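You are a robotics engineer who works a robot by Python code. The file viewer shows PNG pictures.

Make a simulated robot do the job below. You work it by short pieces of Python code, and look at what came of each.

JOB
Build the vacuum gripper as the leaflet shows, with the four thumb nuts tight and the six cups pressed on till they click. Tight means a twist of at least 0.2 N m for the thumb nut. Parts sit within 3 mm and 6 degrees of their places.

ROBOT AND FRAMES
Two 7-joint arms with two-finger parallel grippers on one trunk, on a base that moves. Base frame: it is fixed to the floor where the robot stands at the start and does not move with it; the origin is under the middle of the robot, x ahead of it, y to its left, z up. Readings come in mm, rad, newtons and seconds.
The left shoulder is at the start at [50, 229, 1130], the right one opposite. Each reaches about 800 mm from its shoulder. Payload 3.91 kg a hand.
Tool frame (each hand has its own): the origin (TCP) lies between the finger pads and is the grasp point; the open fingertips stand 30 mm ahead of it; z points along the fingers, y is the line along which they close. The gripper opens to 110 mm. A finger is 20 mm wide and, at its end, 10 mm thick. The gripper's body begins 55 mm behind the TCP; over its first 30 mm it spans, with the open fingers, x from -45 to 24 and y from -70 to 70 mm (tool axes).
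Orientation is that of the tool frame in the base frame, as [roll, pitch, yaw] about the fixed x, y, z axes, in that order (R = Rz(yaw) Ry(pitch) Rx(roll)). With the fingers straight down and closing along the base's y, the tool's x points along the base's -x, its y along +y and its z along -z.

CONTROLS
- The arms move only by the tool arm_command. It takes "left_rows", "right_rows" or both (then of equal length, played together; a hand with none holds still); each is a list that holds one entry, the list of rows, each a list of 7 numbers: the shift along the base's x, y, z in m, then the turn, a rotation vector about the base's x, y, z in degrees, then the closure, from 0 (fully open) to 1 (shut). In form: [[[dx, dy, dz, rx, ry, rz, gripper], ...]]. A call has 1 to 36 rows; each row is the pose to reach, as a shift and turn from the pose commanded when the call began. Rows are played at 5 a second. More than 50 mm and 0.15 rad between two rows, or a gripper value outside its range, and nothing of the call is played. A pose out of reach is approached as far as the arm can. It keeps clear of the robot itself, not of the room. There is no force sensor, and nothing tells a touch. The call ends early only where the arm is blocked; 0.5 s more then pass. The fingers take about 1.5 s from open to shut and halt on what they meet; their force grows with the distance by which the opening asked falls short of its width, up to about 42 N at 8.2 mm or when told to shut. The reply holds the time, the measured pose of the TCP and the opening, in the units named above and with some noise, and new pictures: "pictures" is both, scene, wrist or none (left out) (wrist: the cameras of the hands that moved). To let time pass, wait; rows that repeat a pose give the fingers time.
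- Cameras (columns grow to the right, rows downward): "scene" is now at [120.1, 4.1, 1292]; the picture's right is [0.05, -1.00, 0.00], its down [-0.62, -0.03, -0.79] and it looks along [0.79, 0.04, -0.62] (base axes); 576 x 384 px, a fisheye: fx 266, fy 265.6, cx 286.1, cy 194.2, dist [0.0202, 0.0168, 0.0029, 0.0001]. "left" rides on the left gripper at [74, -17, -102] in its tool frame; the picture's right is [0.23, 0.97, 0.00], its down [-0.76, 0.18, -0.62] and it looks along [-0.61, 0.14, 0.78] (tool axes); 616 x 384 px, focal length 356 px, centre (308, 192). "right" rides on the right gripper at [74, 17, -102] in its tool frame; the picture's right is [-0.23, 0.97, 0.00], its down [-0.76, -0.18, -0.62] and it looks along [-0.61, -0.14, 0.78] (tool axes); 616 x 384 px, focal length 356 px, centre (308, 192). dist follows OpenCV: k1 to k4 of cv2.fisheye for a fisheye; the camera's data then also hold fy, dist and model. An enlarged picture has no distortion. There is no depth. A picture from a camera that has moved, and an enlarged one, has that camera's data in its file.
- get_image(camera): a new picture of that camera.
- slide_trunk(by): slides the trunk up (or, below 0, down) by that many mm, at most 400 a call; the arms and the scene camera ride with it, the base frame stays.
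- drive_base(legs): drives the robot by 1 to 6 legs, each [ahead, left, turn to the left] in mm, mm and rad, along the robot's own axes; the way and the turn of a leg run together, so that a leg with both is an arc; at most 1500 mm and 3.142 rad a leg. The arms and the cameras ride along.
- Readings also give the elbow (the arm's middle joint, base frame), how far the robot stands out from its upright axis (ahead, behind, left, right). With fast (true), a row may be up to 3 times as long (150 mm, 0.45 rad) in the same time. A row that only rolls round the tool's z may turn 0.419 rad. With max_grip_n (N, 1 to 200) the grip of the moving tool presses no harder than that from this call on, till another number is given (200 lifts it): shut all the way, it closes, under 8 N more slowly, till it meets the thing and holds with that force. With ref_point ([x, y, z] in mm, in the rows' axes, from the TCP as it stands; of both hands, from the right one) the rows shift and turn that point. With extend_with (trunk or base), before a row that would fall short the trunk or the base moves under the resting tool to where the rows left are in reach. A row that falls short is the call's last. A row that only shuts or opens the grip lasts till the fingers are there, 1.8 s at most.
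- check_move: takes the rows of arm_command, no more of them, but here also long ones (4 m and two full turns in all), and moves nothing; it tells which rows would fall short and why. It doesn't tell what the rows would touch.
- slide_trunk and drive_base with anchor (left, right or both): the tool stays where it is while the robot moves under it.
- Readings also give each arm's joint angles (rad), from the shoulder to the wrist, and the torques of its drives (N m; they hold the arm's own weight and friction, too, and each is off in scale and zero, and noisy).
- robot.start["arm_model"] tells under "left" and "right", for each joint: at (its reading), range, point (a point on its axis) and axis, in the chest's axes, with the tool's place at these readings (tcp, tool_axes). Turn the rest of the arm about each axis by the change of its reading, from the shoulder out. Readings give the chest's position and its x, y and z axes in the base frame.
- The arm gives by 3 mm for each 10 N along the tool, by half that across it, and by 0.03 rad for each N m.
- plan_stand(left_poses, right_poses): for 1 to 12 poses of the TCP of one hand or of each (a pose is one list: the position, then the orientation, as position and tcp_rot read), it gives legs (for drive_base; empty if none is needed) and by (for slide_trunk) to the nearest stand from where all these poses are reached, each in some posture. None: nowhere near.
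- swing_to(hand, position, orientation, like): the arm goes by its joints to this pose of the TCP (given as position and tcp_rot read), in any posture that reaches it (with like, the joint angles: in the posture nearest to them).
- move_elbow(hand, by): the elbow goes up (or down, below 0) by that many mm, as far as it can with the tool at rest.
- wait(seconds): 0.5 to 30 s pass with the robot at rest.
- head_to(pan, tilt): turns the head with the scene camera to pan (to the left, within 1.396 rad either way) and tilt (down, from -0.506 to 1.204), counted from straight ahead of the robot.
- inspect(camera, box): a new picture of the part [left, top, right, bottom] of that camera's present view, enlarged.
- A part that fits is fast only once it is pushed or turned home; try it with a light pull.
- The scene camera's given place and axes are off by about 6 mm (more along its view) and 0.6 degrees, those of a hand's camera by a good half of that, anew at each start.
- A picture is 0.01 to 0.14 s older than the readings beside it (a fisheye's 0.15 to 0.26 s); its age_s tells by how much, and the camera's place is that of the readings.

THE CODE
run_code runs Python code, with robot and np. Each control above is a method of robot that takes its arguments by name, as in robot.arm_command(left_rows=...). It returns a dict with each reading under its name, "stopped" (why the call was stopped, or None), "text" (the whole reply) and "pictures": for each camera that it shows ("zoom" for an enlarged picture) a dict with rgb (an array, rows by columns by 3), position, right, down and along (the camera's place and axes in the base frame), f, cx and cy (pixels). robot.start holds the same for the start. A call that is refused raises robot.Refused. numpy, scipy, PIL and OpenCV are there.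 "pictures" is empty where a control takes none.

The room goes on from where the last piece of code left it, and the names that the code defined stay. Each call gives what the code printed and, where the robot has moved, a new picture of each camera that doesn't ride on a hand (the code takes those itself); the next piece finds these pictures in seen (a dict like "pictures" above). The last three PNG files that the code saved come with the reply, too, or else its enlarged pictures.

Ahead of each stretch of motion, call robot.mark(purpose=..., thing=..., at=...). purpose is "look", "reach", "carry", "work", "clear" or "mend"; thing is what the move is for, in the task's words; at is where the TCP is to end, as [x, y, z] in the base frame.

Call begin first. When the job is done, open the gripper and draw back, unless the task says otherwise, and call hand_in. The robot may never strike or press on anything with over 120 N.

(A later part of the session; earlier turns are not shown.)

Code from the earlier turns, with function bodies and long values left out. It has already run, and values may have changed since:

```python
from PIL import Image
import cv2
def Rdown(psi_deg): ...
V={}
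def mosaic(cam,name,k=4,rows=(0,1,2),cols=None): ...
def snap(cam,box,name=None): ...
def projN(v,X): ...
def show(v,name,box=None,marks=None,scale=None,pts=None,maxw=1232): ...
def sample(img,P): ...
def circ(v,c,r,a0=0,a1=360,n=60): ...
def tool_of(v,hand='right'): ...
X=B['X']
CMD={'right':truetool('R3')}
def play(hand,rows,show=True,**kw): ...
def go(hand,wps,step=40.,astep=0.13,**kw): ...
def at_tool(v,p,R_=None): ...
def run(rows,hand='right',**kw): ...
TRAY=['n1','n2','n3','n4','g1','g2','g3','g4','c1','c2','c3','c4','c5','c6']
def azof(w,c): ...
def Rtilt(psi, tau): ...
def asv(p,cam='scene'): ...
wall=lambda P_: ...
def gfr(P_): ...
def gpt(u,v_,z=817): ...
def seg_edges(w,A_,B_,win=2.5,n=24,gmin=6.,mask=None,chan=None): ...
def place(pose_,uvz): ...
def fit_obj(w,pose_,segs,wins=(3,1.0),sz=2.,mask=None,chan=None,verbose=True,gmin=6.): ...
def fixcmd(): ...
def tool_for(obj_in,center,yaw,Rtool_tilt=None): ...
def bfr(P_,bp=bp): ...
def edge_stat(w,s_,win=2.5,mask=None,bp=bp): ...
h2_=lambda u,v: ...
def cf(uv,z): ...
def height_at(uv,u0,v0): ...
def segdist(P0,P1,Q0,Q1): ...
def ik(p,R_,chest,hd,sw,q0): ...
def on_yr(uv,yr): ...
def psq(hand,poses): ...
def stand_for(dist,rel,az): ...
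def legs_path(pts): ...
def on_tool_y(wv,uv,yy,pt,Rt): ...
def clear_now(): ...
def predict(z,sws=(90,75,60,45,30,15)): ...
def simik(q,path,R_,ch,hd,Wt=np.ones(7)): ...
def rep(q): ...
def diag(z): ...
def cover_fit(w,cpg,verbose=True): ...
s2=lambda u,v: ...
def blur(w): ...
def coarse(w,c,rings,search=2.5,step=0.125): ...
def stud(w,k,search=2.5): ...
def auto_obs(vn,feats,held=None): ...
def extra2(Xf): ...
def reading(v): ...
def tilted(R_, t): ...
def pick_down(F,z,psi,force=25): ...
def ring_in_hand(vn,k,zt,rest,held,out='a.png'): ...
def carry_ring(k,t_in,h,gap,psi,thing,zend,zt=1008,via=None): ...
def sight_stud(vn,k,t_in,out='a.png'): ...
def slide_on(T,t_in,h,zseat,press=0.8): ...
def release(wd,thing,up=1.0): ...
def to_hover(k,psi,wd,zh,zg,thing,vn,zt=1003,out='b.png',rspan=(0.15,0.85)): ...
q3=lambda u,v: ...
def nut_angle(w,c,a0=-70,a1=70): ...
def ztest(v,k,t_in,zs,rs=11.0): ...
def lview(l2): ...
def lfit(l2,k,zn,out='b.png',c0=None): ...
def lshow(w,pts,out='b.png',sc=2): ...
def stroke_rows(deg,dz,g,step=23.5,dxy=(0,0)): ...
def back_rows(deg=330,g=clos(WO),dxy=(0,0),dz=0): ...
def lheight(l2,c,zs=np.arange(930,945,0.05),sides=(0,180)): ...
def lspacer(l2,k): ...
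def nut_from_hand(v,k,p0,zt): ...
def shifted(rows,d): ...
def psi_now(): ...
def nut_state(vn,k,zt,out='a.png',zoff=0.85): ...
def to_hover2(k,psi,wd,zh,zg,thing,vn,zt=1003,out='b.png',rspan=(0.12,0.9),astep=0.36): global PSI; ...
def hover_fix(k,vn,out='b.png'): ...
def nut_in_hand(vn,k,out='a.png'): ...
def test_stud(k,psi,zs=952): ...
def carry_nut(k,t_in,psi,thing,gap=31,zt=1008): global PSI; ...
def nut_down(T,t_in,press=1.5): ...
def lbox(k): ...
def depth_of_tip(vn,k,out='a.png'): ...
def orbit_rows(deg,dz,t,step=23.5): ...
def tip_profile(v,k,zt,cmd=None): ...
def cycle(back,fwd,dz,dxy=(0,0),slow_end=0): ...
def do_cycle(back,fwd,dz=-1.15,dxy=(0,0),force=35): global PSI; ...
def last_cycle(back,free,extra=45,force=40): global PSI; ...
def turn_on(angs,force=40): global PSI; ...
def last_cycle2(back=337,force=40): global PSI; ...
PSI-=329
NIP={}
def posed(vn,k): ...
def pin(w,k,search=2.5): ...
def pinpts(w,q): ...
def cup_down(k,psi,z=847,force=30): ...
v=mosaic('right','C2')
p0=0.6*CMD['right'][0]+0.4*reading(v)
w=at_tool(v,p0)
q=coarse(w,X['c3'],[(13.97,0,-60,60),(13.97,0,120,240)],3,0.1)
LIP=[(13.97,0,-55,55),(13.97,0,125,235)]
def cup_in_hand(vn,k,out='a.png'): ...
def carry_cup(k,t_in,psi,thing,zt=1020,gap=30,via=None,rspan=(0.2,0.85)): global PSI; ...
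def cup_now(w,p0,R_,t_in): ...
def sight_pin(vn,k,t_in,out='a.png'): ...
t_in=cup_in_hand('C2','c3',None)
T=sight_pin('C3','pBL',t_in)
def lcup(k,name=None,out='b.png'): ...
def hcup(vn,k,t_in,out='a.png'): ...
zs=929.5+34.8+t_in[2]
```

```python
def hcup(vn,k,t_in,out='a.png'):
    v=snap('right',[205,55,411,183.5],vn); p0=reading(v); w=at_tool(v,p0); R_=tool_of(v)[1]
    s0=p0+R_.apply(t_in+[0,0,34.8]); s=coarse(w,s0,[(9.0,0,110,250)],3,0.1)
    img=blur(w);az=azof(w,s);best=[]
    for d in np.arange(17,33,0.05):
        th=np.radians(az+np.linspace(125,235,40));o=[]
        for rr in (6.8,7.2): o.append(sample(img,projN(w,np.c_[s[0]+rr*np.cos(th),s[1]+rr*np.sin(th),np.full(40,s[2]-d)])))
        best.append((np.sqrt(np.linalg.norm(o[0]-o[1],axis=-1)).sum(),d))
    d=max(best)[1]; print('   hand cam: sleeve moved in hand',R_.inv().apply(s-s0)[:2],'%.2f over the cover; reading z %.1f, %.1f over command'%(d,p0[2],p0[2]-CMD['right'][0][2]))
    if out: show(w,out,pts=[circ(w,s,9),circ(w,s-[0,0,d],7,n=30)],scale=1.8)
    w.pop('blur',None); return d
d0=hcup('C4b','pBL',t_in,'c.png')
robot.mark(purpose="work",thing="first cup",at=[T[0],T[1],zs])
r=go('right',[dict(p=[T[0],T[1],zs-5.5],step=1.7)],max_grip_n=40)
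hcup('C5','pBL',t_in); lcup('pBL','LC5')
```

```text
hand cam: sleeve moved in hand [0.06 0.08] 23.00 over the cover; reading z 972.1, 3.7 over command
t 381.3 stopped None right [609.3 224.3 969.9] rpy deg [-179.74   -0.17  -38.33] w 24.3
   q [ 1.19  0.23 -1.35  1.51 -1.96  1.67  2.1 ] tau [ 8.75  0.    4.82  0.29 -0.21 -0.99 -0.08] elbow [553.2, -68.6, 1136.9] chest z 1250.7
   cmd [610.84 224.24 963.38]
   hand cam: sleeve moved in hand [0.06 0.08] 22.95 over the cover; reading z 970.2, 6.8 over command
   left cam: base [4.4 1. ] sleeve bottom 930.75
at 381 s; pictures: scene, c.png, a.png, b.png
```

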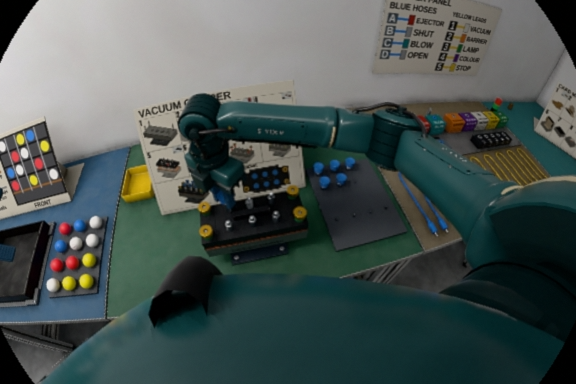

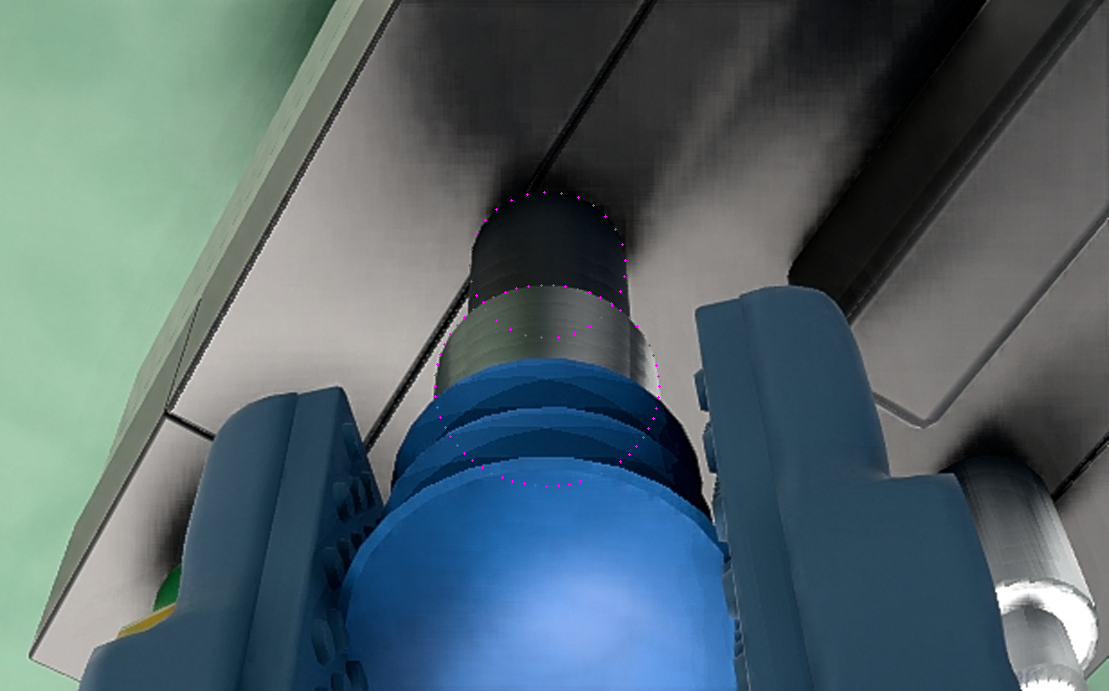

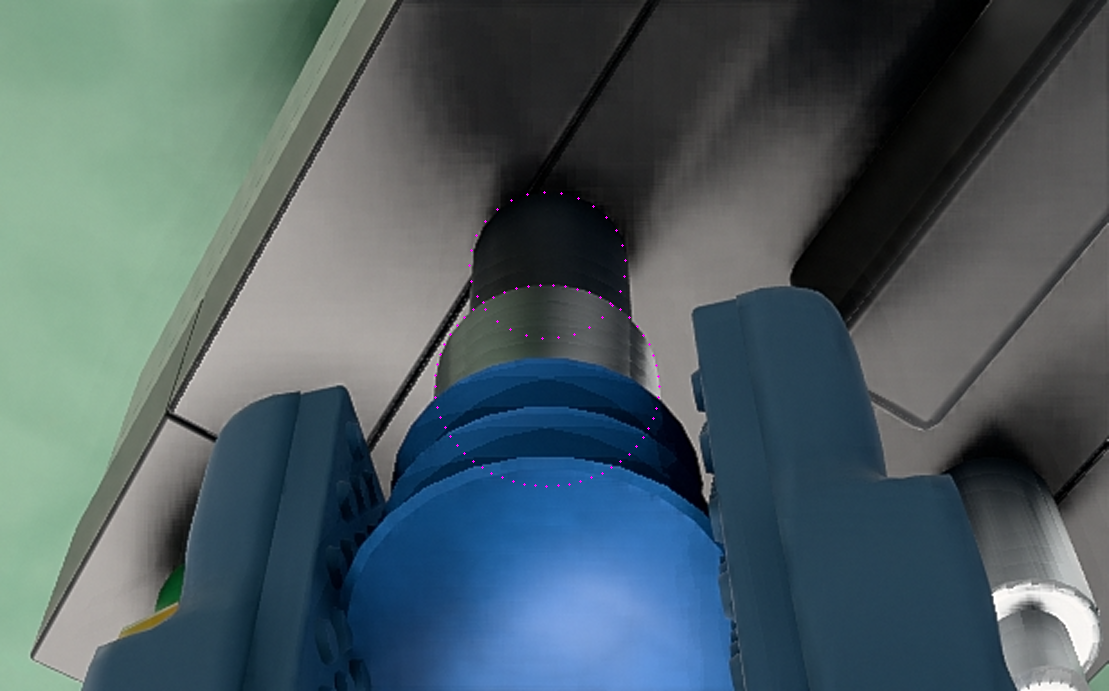

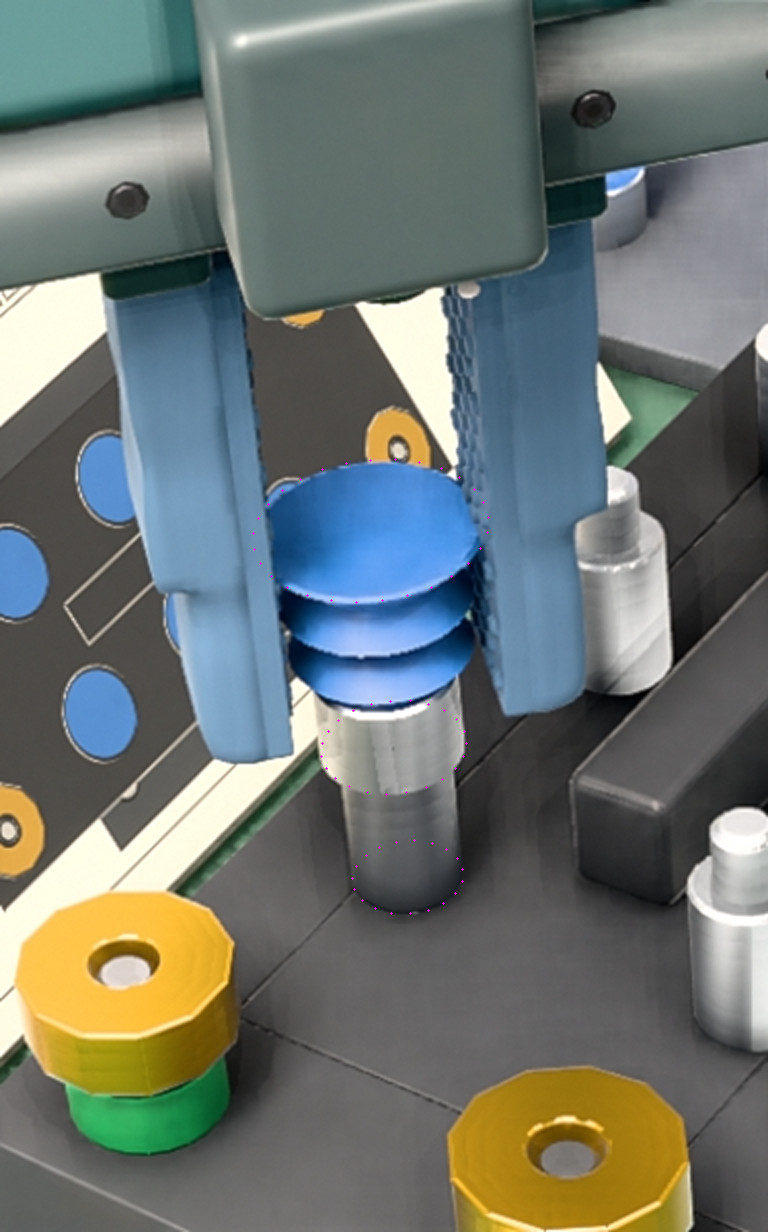

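```python
r=go('right',[dict(p=[T[0],T[1],zs-9.8],step=1.5)],max_grip_n=42)
hcup('C6','pBL',t_in); lcup('pBL','LC6')
```

```text
t 382.2 stopped None right [609.2 224.3 969.9] rpy deg [-179.68   -0.23  -38.22] w 24.4
   q [ 1.19  0.23 -1.35  1.51 -1.96  1.66  2.1 ] tau [ 5.22 -0.25  2.   -1.18 -0.3  -1.09 -0.13] elbow [553.2, -68.6, 1136.9] chest z 1250.8
   cmd [610.84 224.24 959.08]
   hand cam: sleeve moved in hand [-0.02  0.14] 21.40 over the cover; reading z 970.2, 11.1 over command
   left cam: base [5.7 0.8] sleeve bottom 930.40
at 382 s; pictures: scene, a.png, b.png
```

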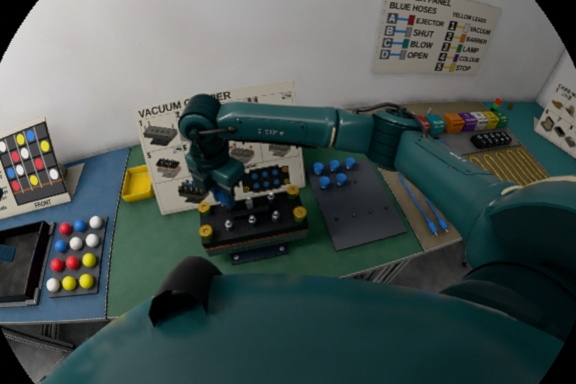

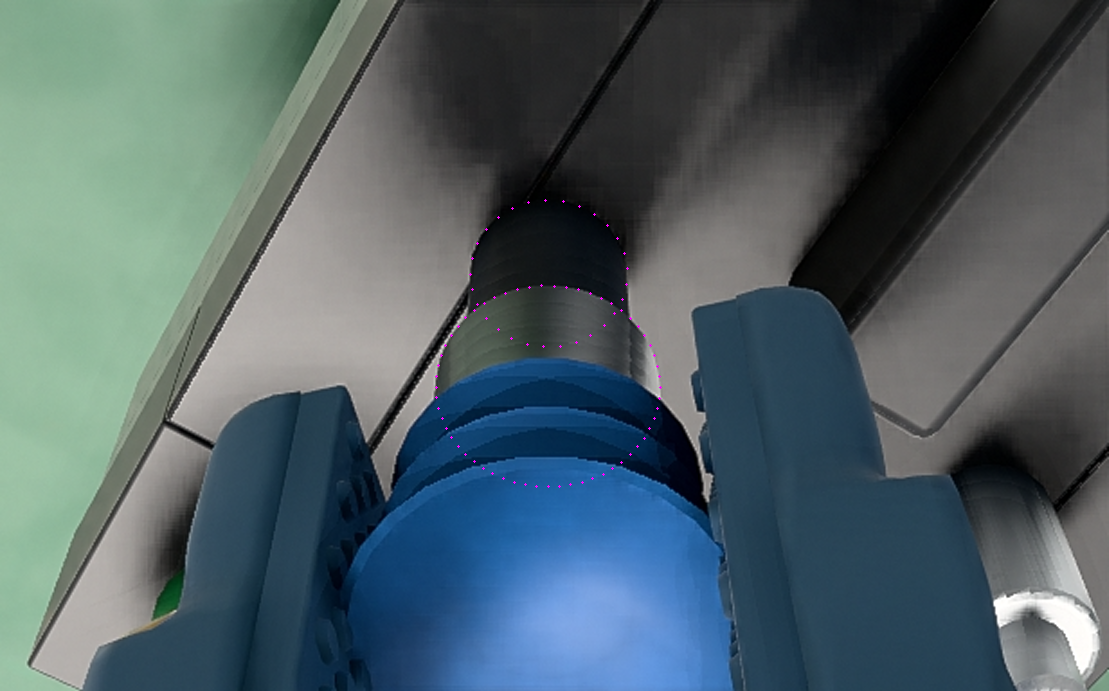

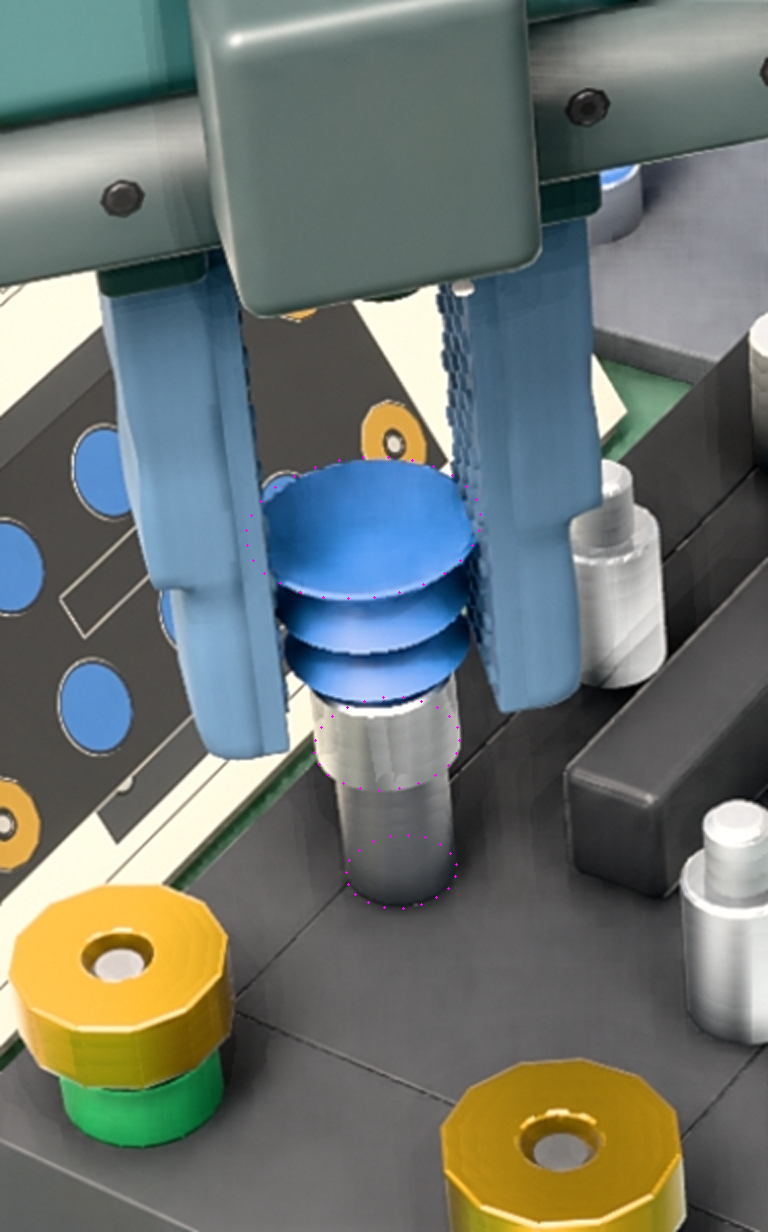

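```python
r=go('right',[dict(p=[T[0],T[1],zs+1.5],step=6),dict(p=[T[0],T[1],zs+4.6],step=1.6)])
hcup('C7','pBL',t_in); lcup('pBL','LC7')
```

```text
t 383.6 stopped None right [611.  223.8 975.8] rpy deg [-179.74   -0.17  -38.27] w 24.4
   q [ 1.19  0.23 -1.35  1.52 -1.95  1.67  2.11] tau [14.06 -0.71  8.05  1.07  0.06 -0.11 -0.06] elbow [552.8, -72.1, 1141.6] chest z 1250.8
   cmd [610.84 224.24 973.48]
   hand cam: sleeve moved in hand [0.06 0.08] 27.00 over the cover; reading z 975.5, 2.0 over command
   left cam: base [6.8 2.4] sleeve bottom 935.00
at 384 s; pictures: scene, a.png, b.png
```

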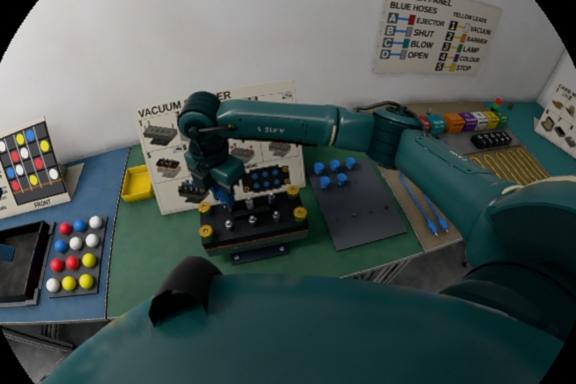

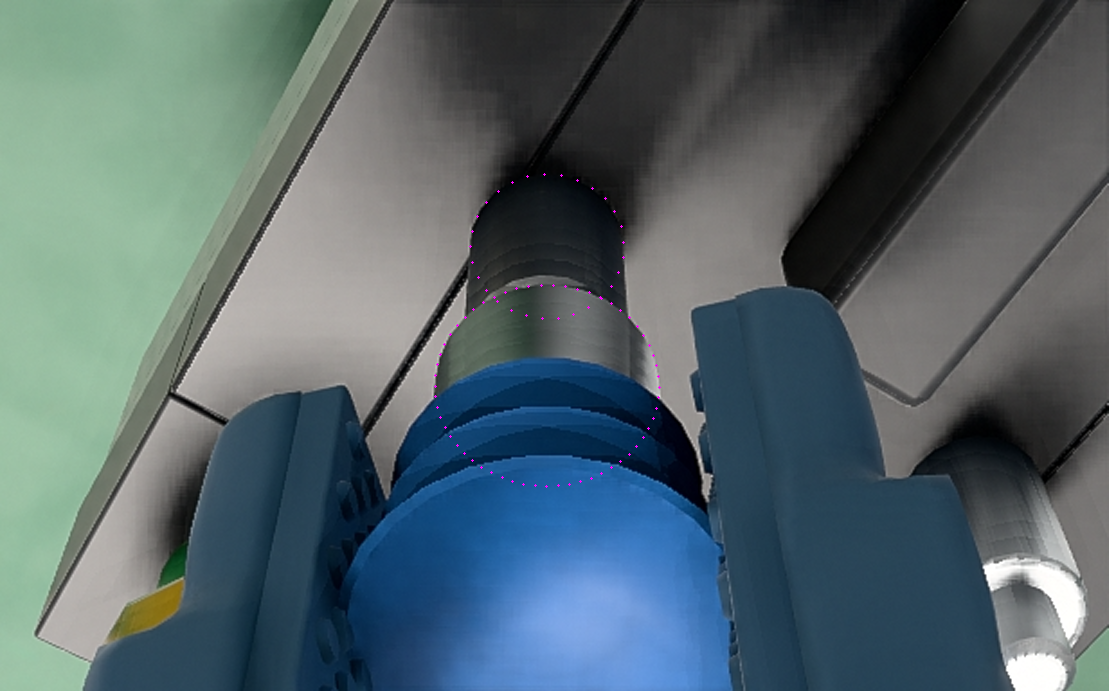

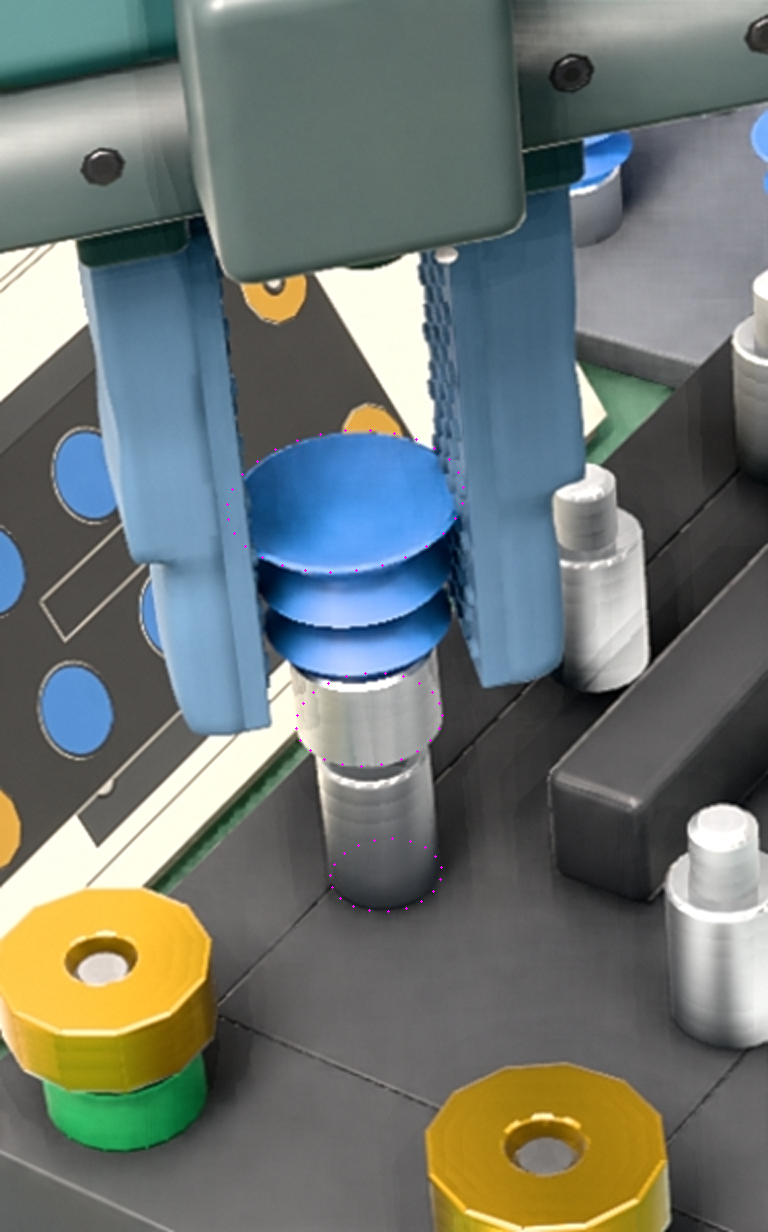

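```python
ref=V['LC7']; g=lambda v:cv2.GaussianBlur(v['rgb'].astype(np.float32).mean(2),(0,0),0.7)
w=dict(ref); cb=coarse(w,NIP['pBL']+[6.8,2.4,0],[(7.0,-31,110,250),(7.0,-10.5,110,250)],2,0.05)
def reg(a,b,box):
    x0,y0,x1,y1=[int(t) for t in box]; A=cv2.resize(a[y0:y1,x0:x1],None,fx=4,fy=4,interpolation=cv2.INTER_CUBIC); m=36
    X0,Y0=max(0,x0-m),max(0,y0-m); Bg=cv2.resize(b[Y0:y1+m,X0:x1+m],None,fx=4,fy=4,interpolation=cv2.INTER_CUBIC)
    s=cv2.matchTemplate(Bg,A,cv2.TM_CCOEFF_NORMED); _,mx,_,loc=cv2.minMaxLoc(s); return np.array([X0+loc[0]/4-x0,Y0+loc[1]/4-y0]),mx
zv=projN(w,cb+[0,0,1])[0]-projN(w,cb)[0]; print('px per mm of z',zv)
u_n=projN(w,NIP['pFL']+(cb-NIP['pBL'])-[0,0,15])[0]; u_r=projN(w,cb+[-10,-12,-22])[0]; u_c=projN(w,np.r_[cb[:2],935+16])[0]
stat=[380,20,470,110]; cup=[u_c[0]-15,u_c[1]-25,u_c[0]+35,u_c[1]+25]
tiles=[]
for nm in ['LC4','LC5','LC6','LC7']:
    a,b=g(ref),g(V[nm]); s,m1=reg(a,b,stat); c_,m2=reg(a,b,cup); d=c_-s
    print(nm,'static',s,round(m1,3),'cup',c_,round(m2,3),'dz %.2f'%(d@zv/(zv@zv)),'side %.2f'%(np.cross(zv,d)/np.linalg.norm(zv)/4.2))
    im=cv2.warpAffine(V[nm]['rgb'],np.float32([[1,0,-s[0]],[0,1,-s[1]]]),(616,384),flags=cv2.INTER_CUBIC)
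    u0=projN(w,np.r_[cb[:2],930])[0].astype(int); im=cv2.resize(im[u0[1]-45:u0[1]+45,u0[0]-80:u0[0]+100],None,fx=3.4,fy=3.4,interpolation=cv2.INTER_CUBIC); tiles.append(np.rot90(im,-1))
Image.fromarray(np.hstack(tiles)).save('a.png')
img=blur(w);az=azof(w,cb)
for r_,zr in [(7.0,np.arange(926,931.5,0.05)),(9.0,np.arange(931,938,0.05))]:
    th=np.radians(az+np.linspace(150,210,30)); pr=np.array([sample(img,projN(w,np.c_[cb[0]+r_*np.cos(th),cb[1]+r_*np.sin(th),np.full(30,z)])).mean() for z in zr]); gr=np.gradient(pr)
    print(r_,'rise at',zr[np.argmax(gr)],'fall at',zr[np.argmin(gr)])
```

```text
px per mm of z [-3.06  0.33]
LC4 static [  0.5 -12. ] 0.997 cup [ 12.5 -12. ] 0.985 dz -3.88 side -0.31
LC5 static [  1.5 -11. ] 0.997 cup [ 14.5 -11.5] 0.985 dz -4.22 side -0.22
LC6 static [-2.   -7.75] 0.997 cup [12.75 -9.25] 0.985 dz -4.82 side -0.03
LC7 static [0. 0.] 1.0 cup [0. 0.] 1.0 dz 0.00 side -0.00
7.0 rise at 927.7999999999984 fall at 928.8999999999974
9.0 rise at 932.9999999999982 fall at 931.0
at 384 s; pictures: a.png
```

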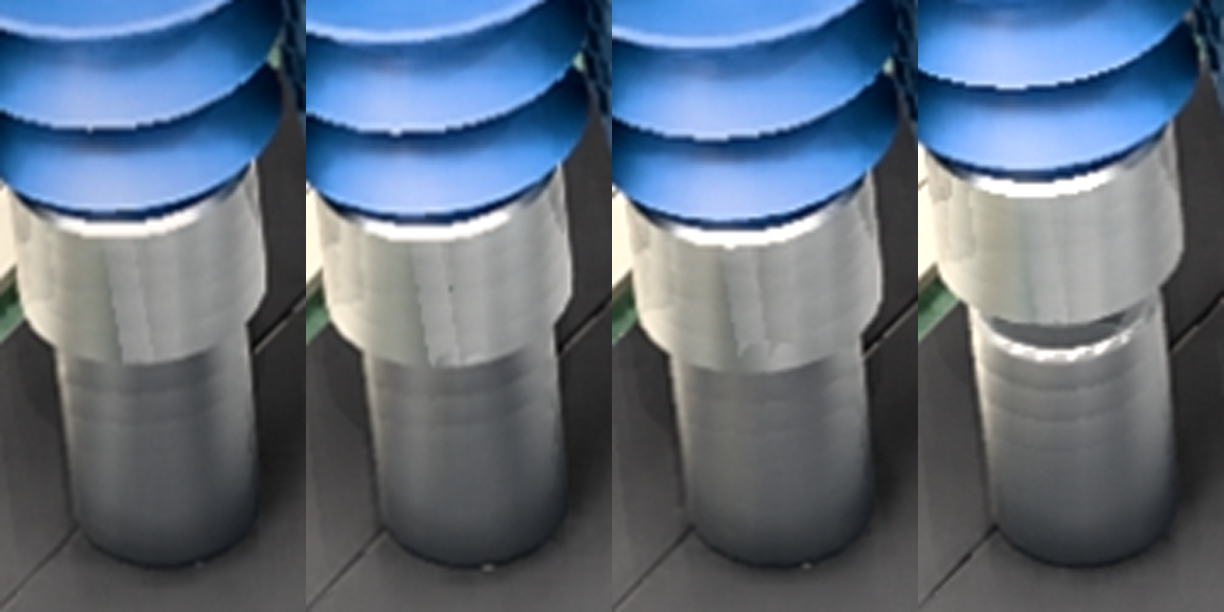

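```python
def lapp(nm,k):
    """apparent height of the sleeve's lower edge over the nipple's foot, from the left camera (edges only)"""
    w=dict(V[nm]); cb=coarse(w,NIP[k]+[5.5,1,0],[(7.0,-31,110,250),(7.0,-20,88,92),(7.0,-25,88,92),(7.0,-20,268,272),(7.0,-25,268,272)],5,0.1)
    return cb
zH=968.4
T=T+0.45*np.array([np.cos(np.radians(-46)),np.sin(np.radians(-46))])
robot.mark(purpose="mend",thing="first cup",at=[T[0],T[1],zH])
r=go('right',[dict(p=[T[0],T[1],zH+13],step=5),dict(p=[T[0],T[1],zH+13],n=1),dict(p=[T[0],T[1],zH+1],step=4),dict(p=[T[0],T[1],zH-10.5],step=3)])
hcup('C8','pBL',t_in,None); lcup('pBL','LC8',None)
r=go('right',[dict(p=[T[0],T[1],zH-2],step=5),dict(p=[T[0],T[1],zH],step=1.0)])
hcup('C9','pBL',t_in); lcup('pBL','LC9')
def lreg(nm):
    a,b=g(ref),g(V[nm]); s,m1=reg(a,b,stat); c_,m2=reg(a,b,cup); d=c_-s
    print(nm,'apparent %.2f'%(25.75+d@zv/(zv@zv)),'side %.2f'%((zv[0]*d[1]-zv[1]*d[0])/np.linalg.norm(zv)/4.2),round(m1,3),round(m2,3))
for nm in ('LC8','LC9'): lreg(nm)
```

```text
t 385.8 stopped None right [611.4 222.9 971.6] rpy deg [-179.62   -0.17  -38.27] w 24.2
   q [ 1.19  0.23 -1.35  1.51 -1.96  1.66  2.1 ] tau [ 4.23 -0.05  1.7  -1.43 -0.28 -1.16 -0.14] elbow [552.1, -67.5, 1139.1] chest z 1251.7
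   cmd [611.15 223.92 957.9 ]
   hand cam: sleeve moved in hand [0.06 0.08] 21.50 over the cover; reading z 970.7, 12.8 over command
   left cam: base [6.7 0. ] sleeve bottom 930.30
t 386.7 stopped None right [611.4 222.9 971.6] rpy deg [-179.74   -0.17  -38.39] w 24.2
   q [ 1.19  0.23 -1.35  1.51 -1.96  1.67  2.11] tau [12.66  0.2   7.09  1.38  0.03 -0.22 -0.06] elbow [551.1, -69.6, 1136.6] chest z 1250.4
   cmd [611.15 223.92 968.4 ]
   hand cam: sleeve moved in hand [ 0.24 -0.19] 22.55 over the cover; reading z 970.8, 2.4 over command
   left cam: base [ 5.7 -0.3] sleeve bottom 930.45
LC8 apparent 20.92 side 0.03 0.997 0.989
LC9 apparent 21.03 side -0.14 0.997 0.987
at 387 s; pictures: scene, a.png, b.png
```

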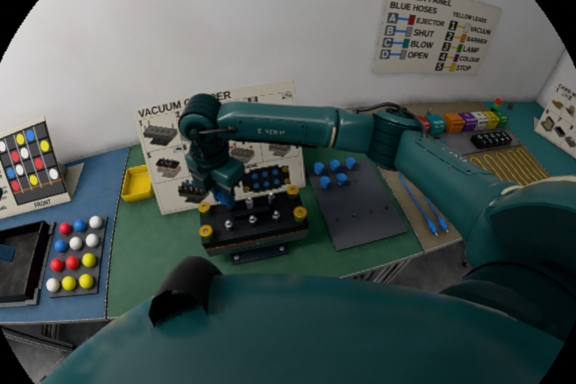

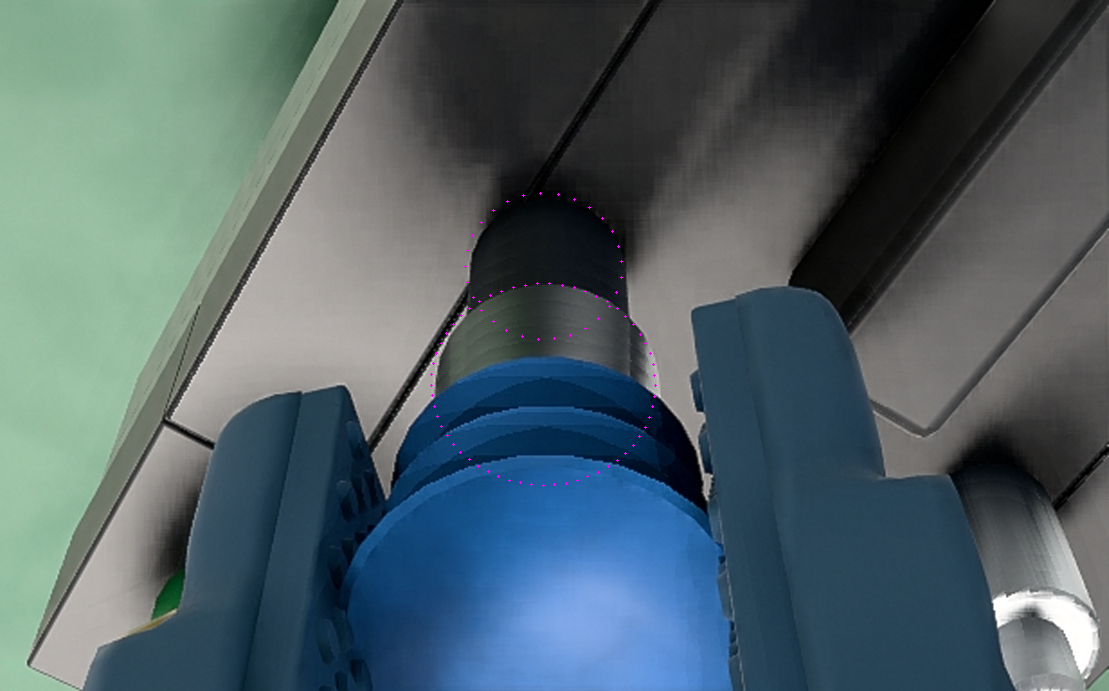

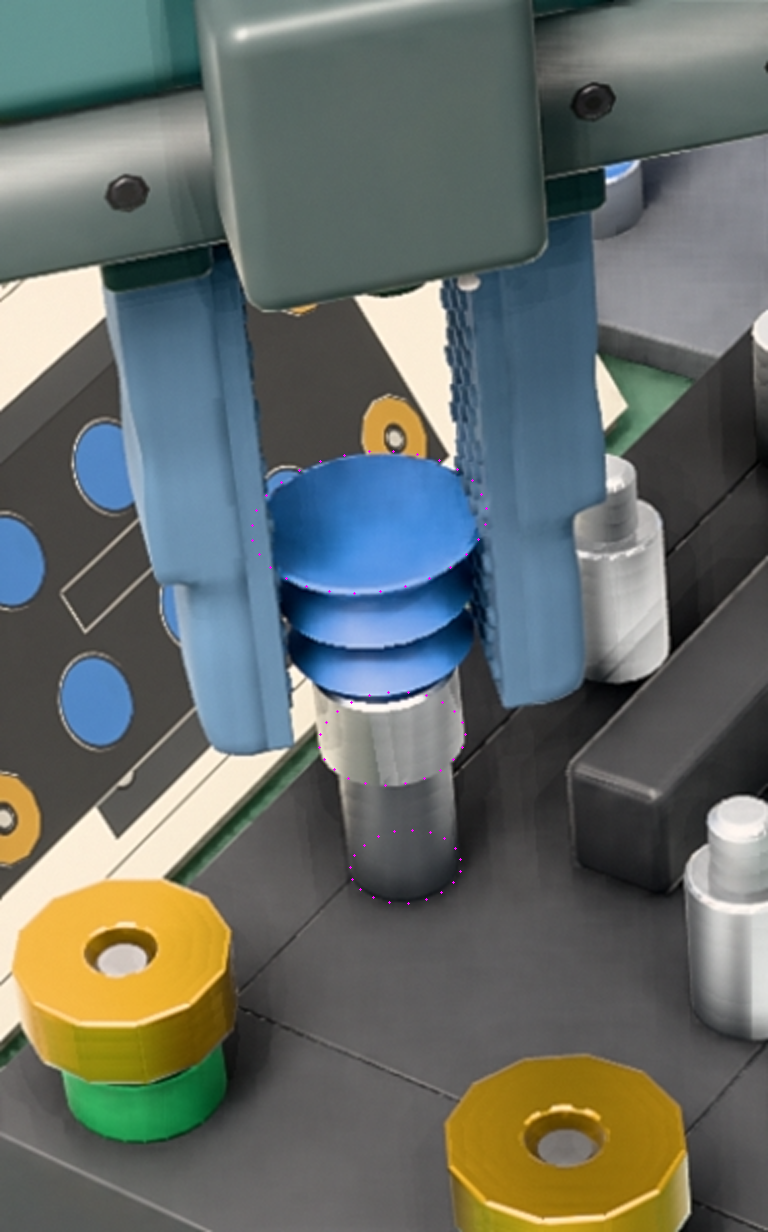

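```python
robot.mark(purpose="work",thing="first cup",at=[T[0],T[1],zH+2.2])
r=go('right',[dict(p=[T[0],T[1],zH+2.2],step=1.1)])
hcup('C10','pBL',t_in); lcup('pBL','LC10'); lreg('LC10')
```

```text
t 387.5 stopped None right [611.4 222.9 971.6] rpy deg [-179.74   -0.17  -38.39] w 24.2
   q [ 1.19  0.23 -1.35  1.52 -1.96  1.67  2.11] tau [15.31 -0.02  8.64  2.07  0.13  0.13 -0.07] elbow [551.1, -69.6, 1136.6] chest z 1250.5
   cmd [611.15 223.92 970.6 ]
   hand cam: sleeve moved in hand [ 0.24 -0.19] 20.05 over the cover; reading z 970.8, 0.2 over command
   left cam: base [ 6.5 -0.1] sleeve bottom 930.40
LC10 apparent 21.03 side -0.14 0.997 0.986
at 388 s; pictures: scene, a.png, b.png
```

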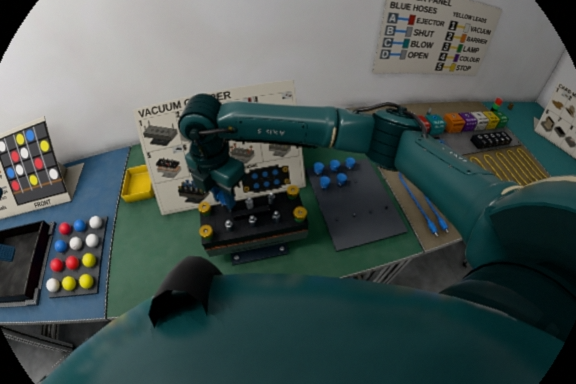

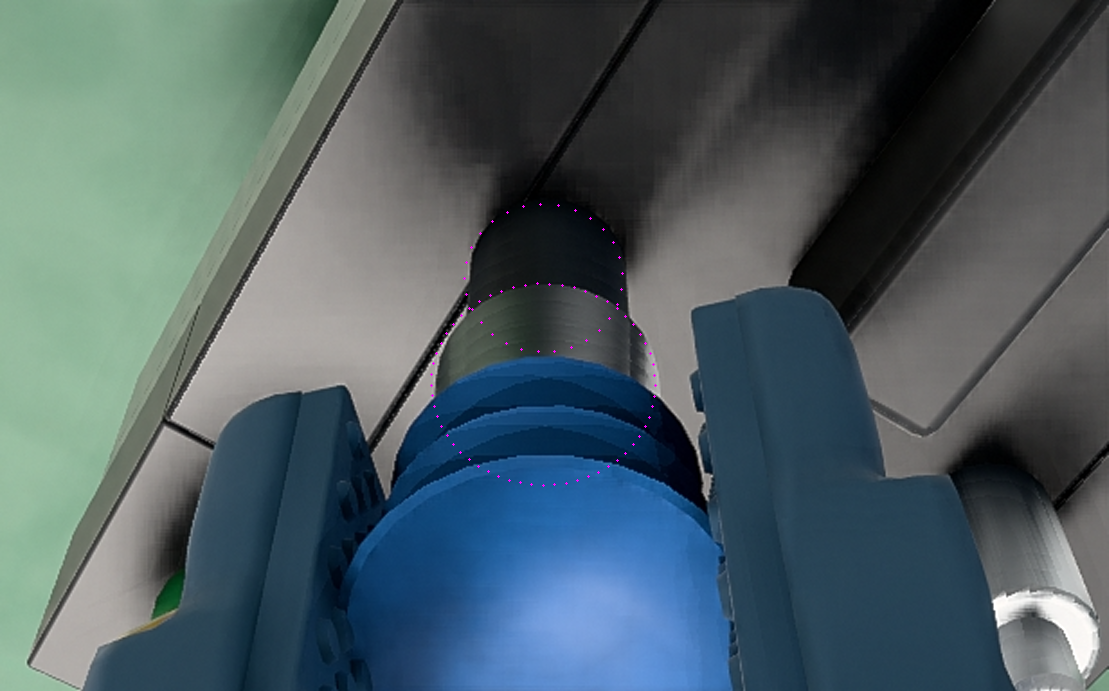

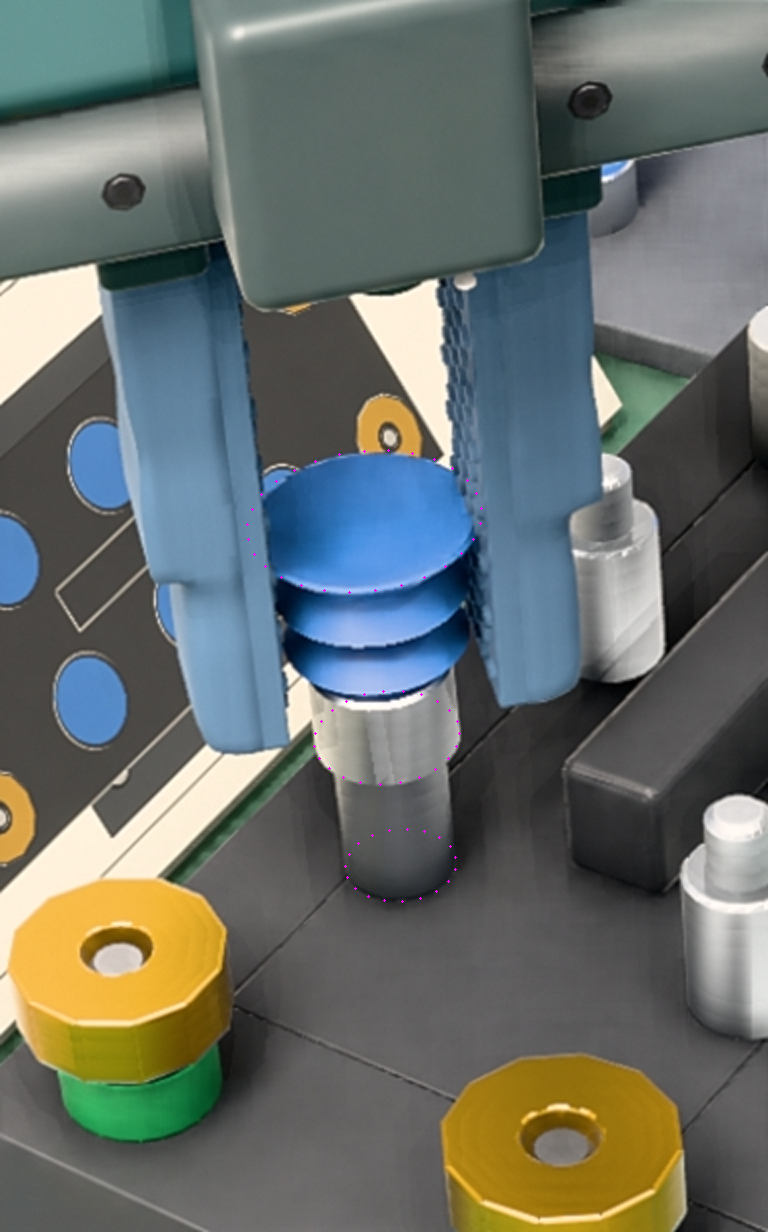

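```python
release(38,"first cup",up=0.0)
e=to_hover2('c6',-38.2,38,886,847,"second cup",'C11',zt=1024)
```

```text
20 every row is in reach
t 392.8 stopped None right [ 794.5 -120.9  887.6] rpy deg [-179.97    0.34  -38.33] w 38.4
   q [ 1.09  0.72 -1.23  0.94 -1.86  1.37  1.07] tau [14.09  4.37  6.91  1.13 -0.08 -0.13 -0.01] elbow [518.4, -220.2, 1141.6] chest z 1250.6
   cmd [ 794.47 -120.37  886.  ]
part (array([ 794.46, -120.65,  842.78]), 'r 13.95 inl 1.00 rms 0.03')
part offset from map [-0.01 -0.28  0.  ] p0-cmd [-0.12 -0.56  0.38]
at 393 s; pictures: scene, b.png
```

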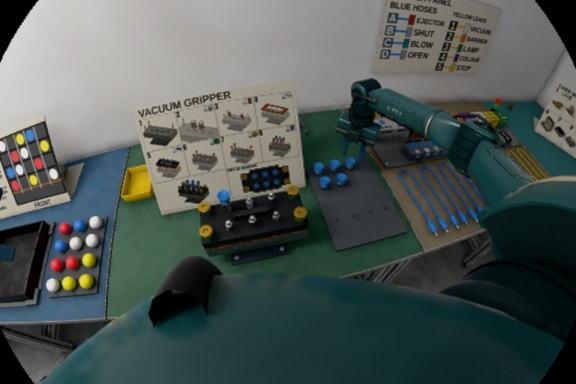

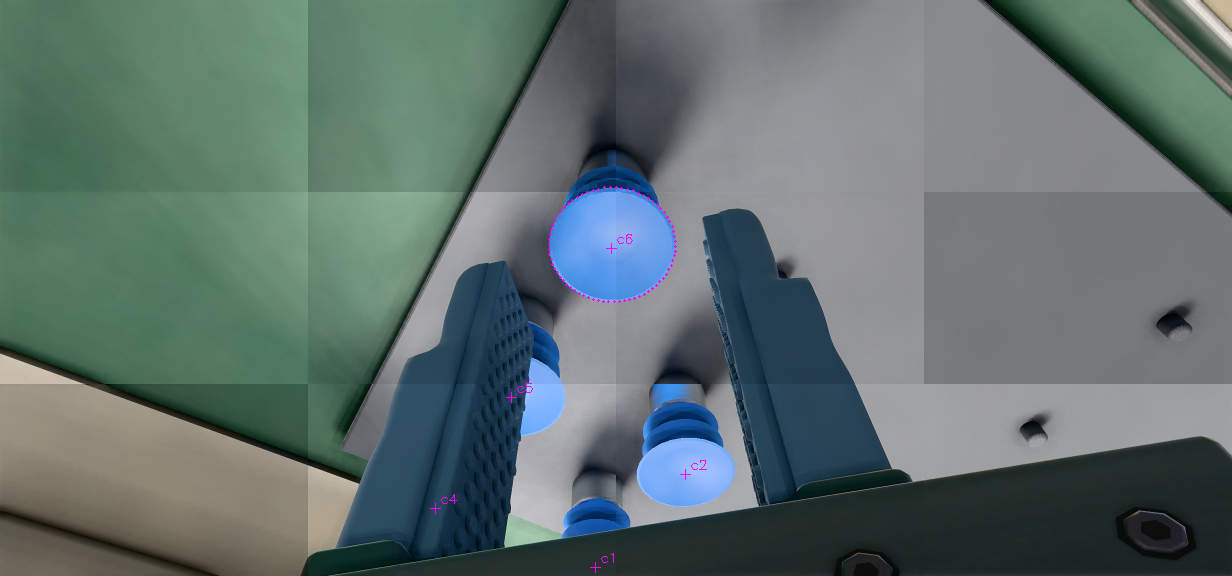

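```python
r=cup_down('c6',-38.2); TRAY.remove('c6')
t_in=cup_in_hand('C12','c6','b.png'); assert np.linalg.norm(t_in[:2])<2 and 23.5<r['right_width']<27
r=carry_cup('pFL',t_in,-38.2,"second cup",zt=1022)
T=sight_pin('C13','pFL',t_in); print(T)
```

```text
t 394.0 stopped None right [ 795.  -120.4  847.6] rpy deg [-179.97    0.34  -38.33] w 38.4
   q [ 1.04  0.66 -1.24  0.83 -1.87  1.29  1.03] tau [14.49  4.35  6.28  1.1  -0.09 -0.11 -0.03] elbow [521.9, -205.5, 1127.5] chest z 1250.6
   cmd [ 794.47 -120.37  847.  ]
t 395.4 stopped None right [ 794.2 -119.3  848.9] rpy deg [-179.74   -0.11  -38.22] w 25.5
   q [ 1.04  0.67 -1.24  0.85 -1.87  1.28  1.04] tau [14.45  4.43  6.51  0.57  0.01 -0.01 -0.12] elbow [520.6, -206.2, 1126.1] chest z 1250.6
   cmd [ 794.47 -120.37  847.  ]
lip in tool [ 0.16 -0.24  4.89] p0 [ 794.24 -120.25  847.67]
20 every row is in reach
t 399.8 stopped None right [ 562.   218.5 1009.2] rpy deg [179.97   0.06 -38.27] w 25.5
   q [ 1.26  0.27 -1.38  1.73 -1.85  1.72  2.3 ] tau [13.06  0.03  8.24  1.12 -0.08 -0.1  -0.04] elbow [559.2, -81.3, 1159.2] chest z 1248.3
   cmd [ 561.36  217.95 1009.19]
pin [-0.5  0.4  0. ]
   in the hand, lip moved [-0.06 -0.08] lower fold [ 0.08 -0.06] sleeve [0.28 0.03]
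shift needed [-0.58  0.32] z0 1008.9634388452471 tilt [-2.16  2.25]
[561.25 218.06]
at 400 s; pictures: scene, b.png, a.png
```

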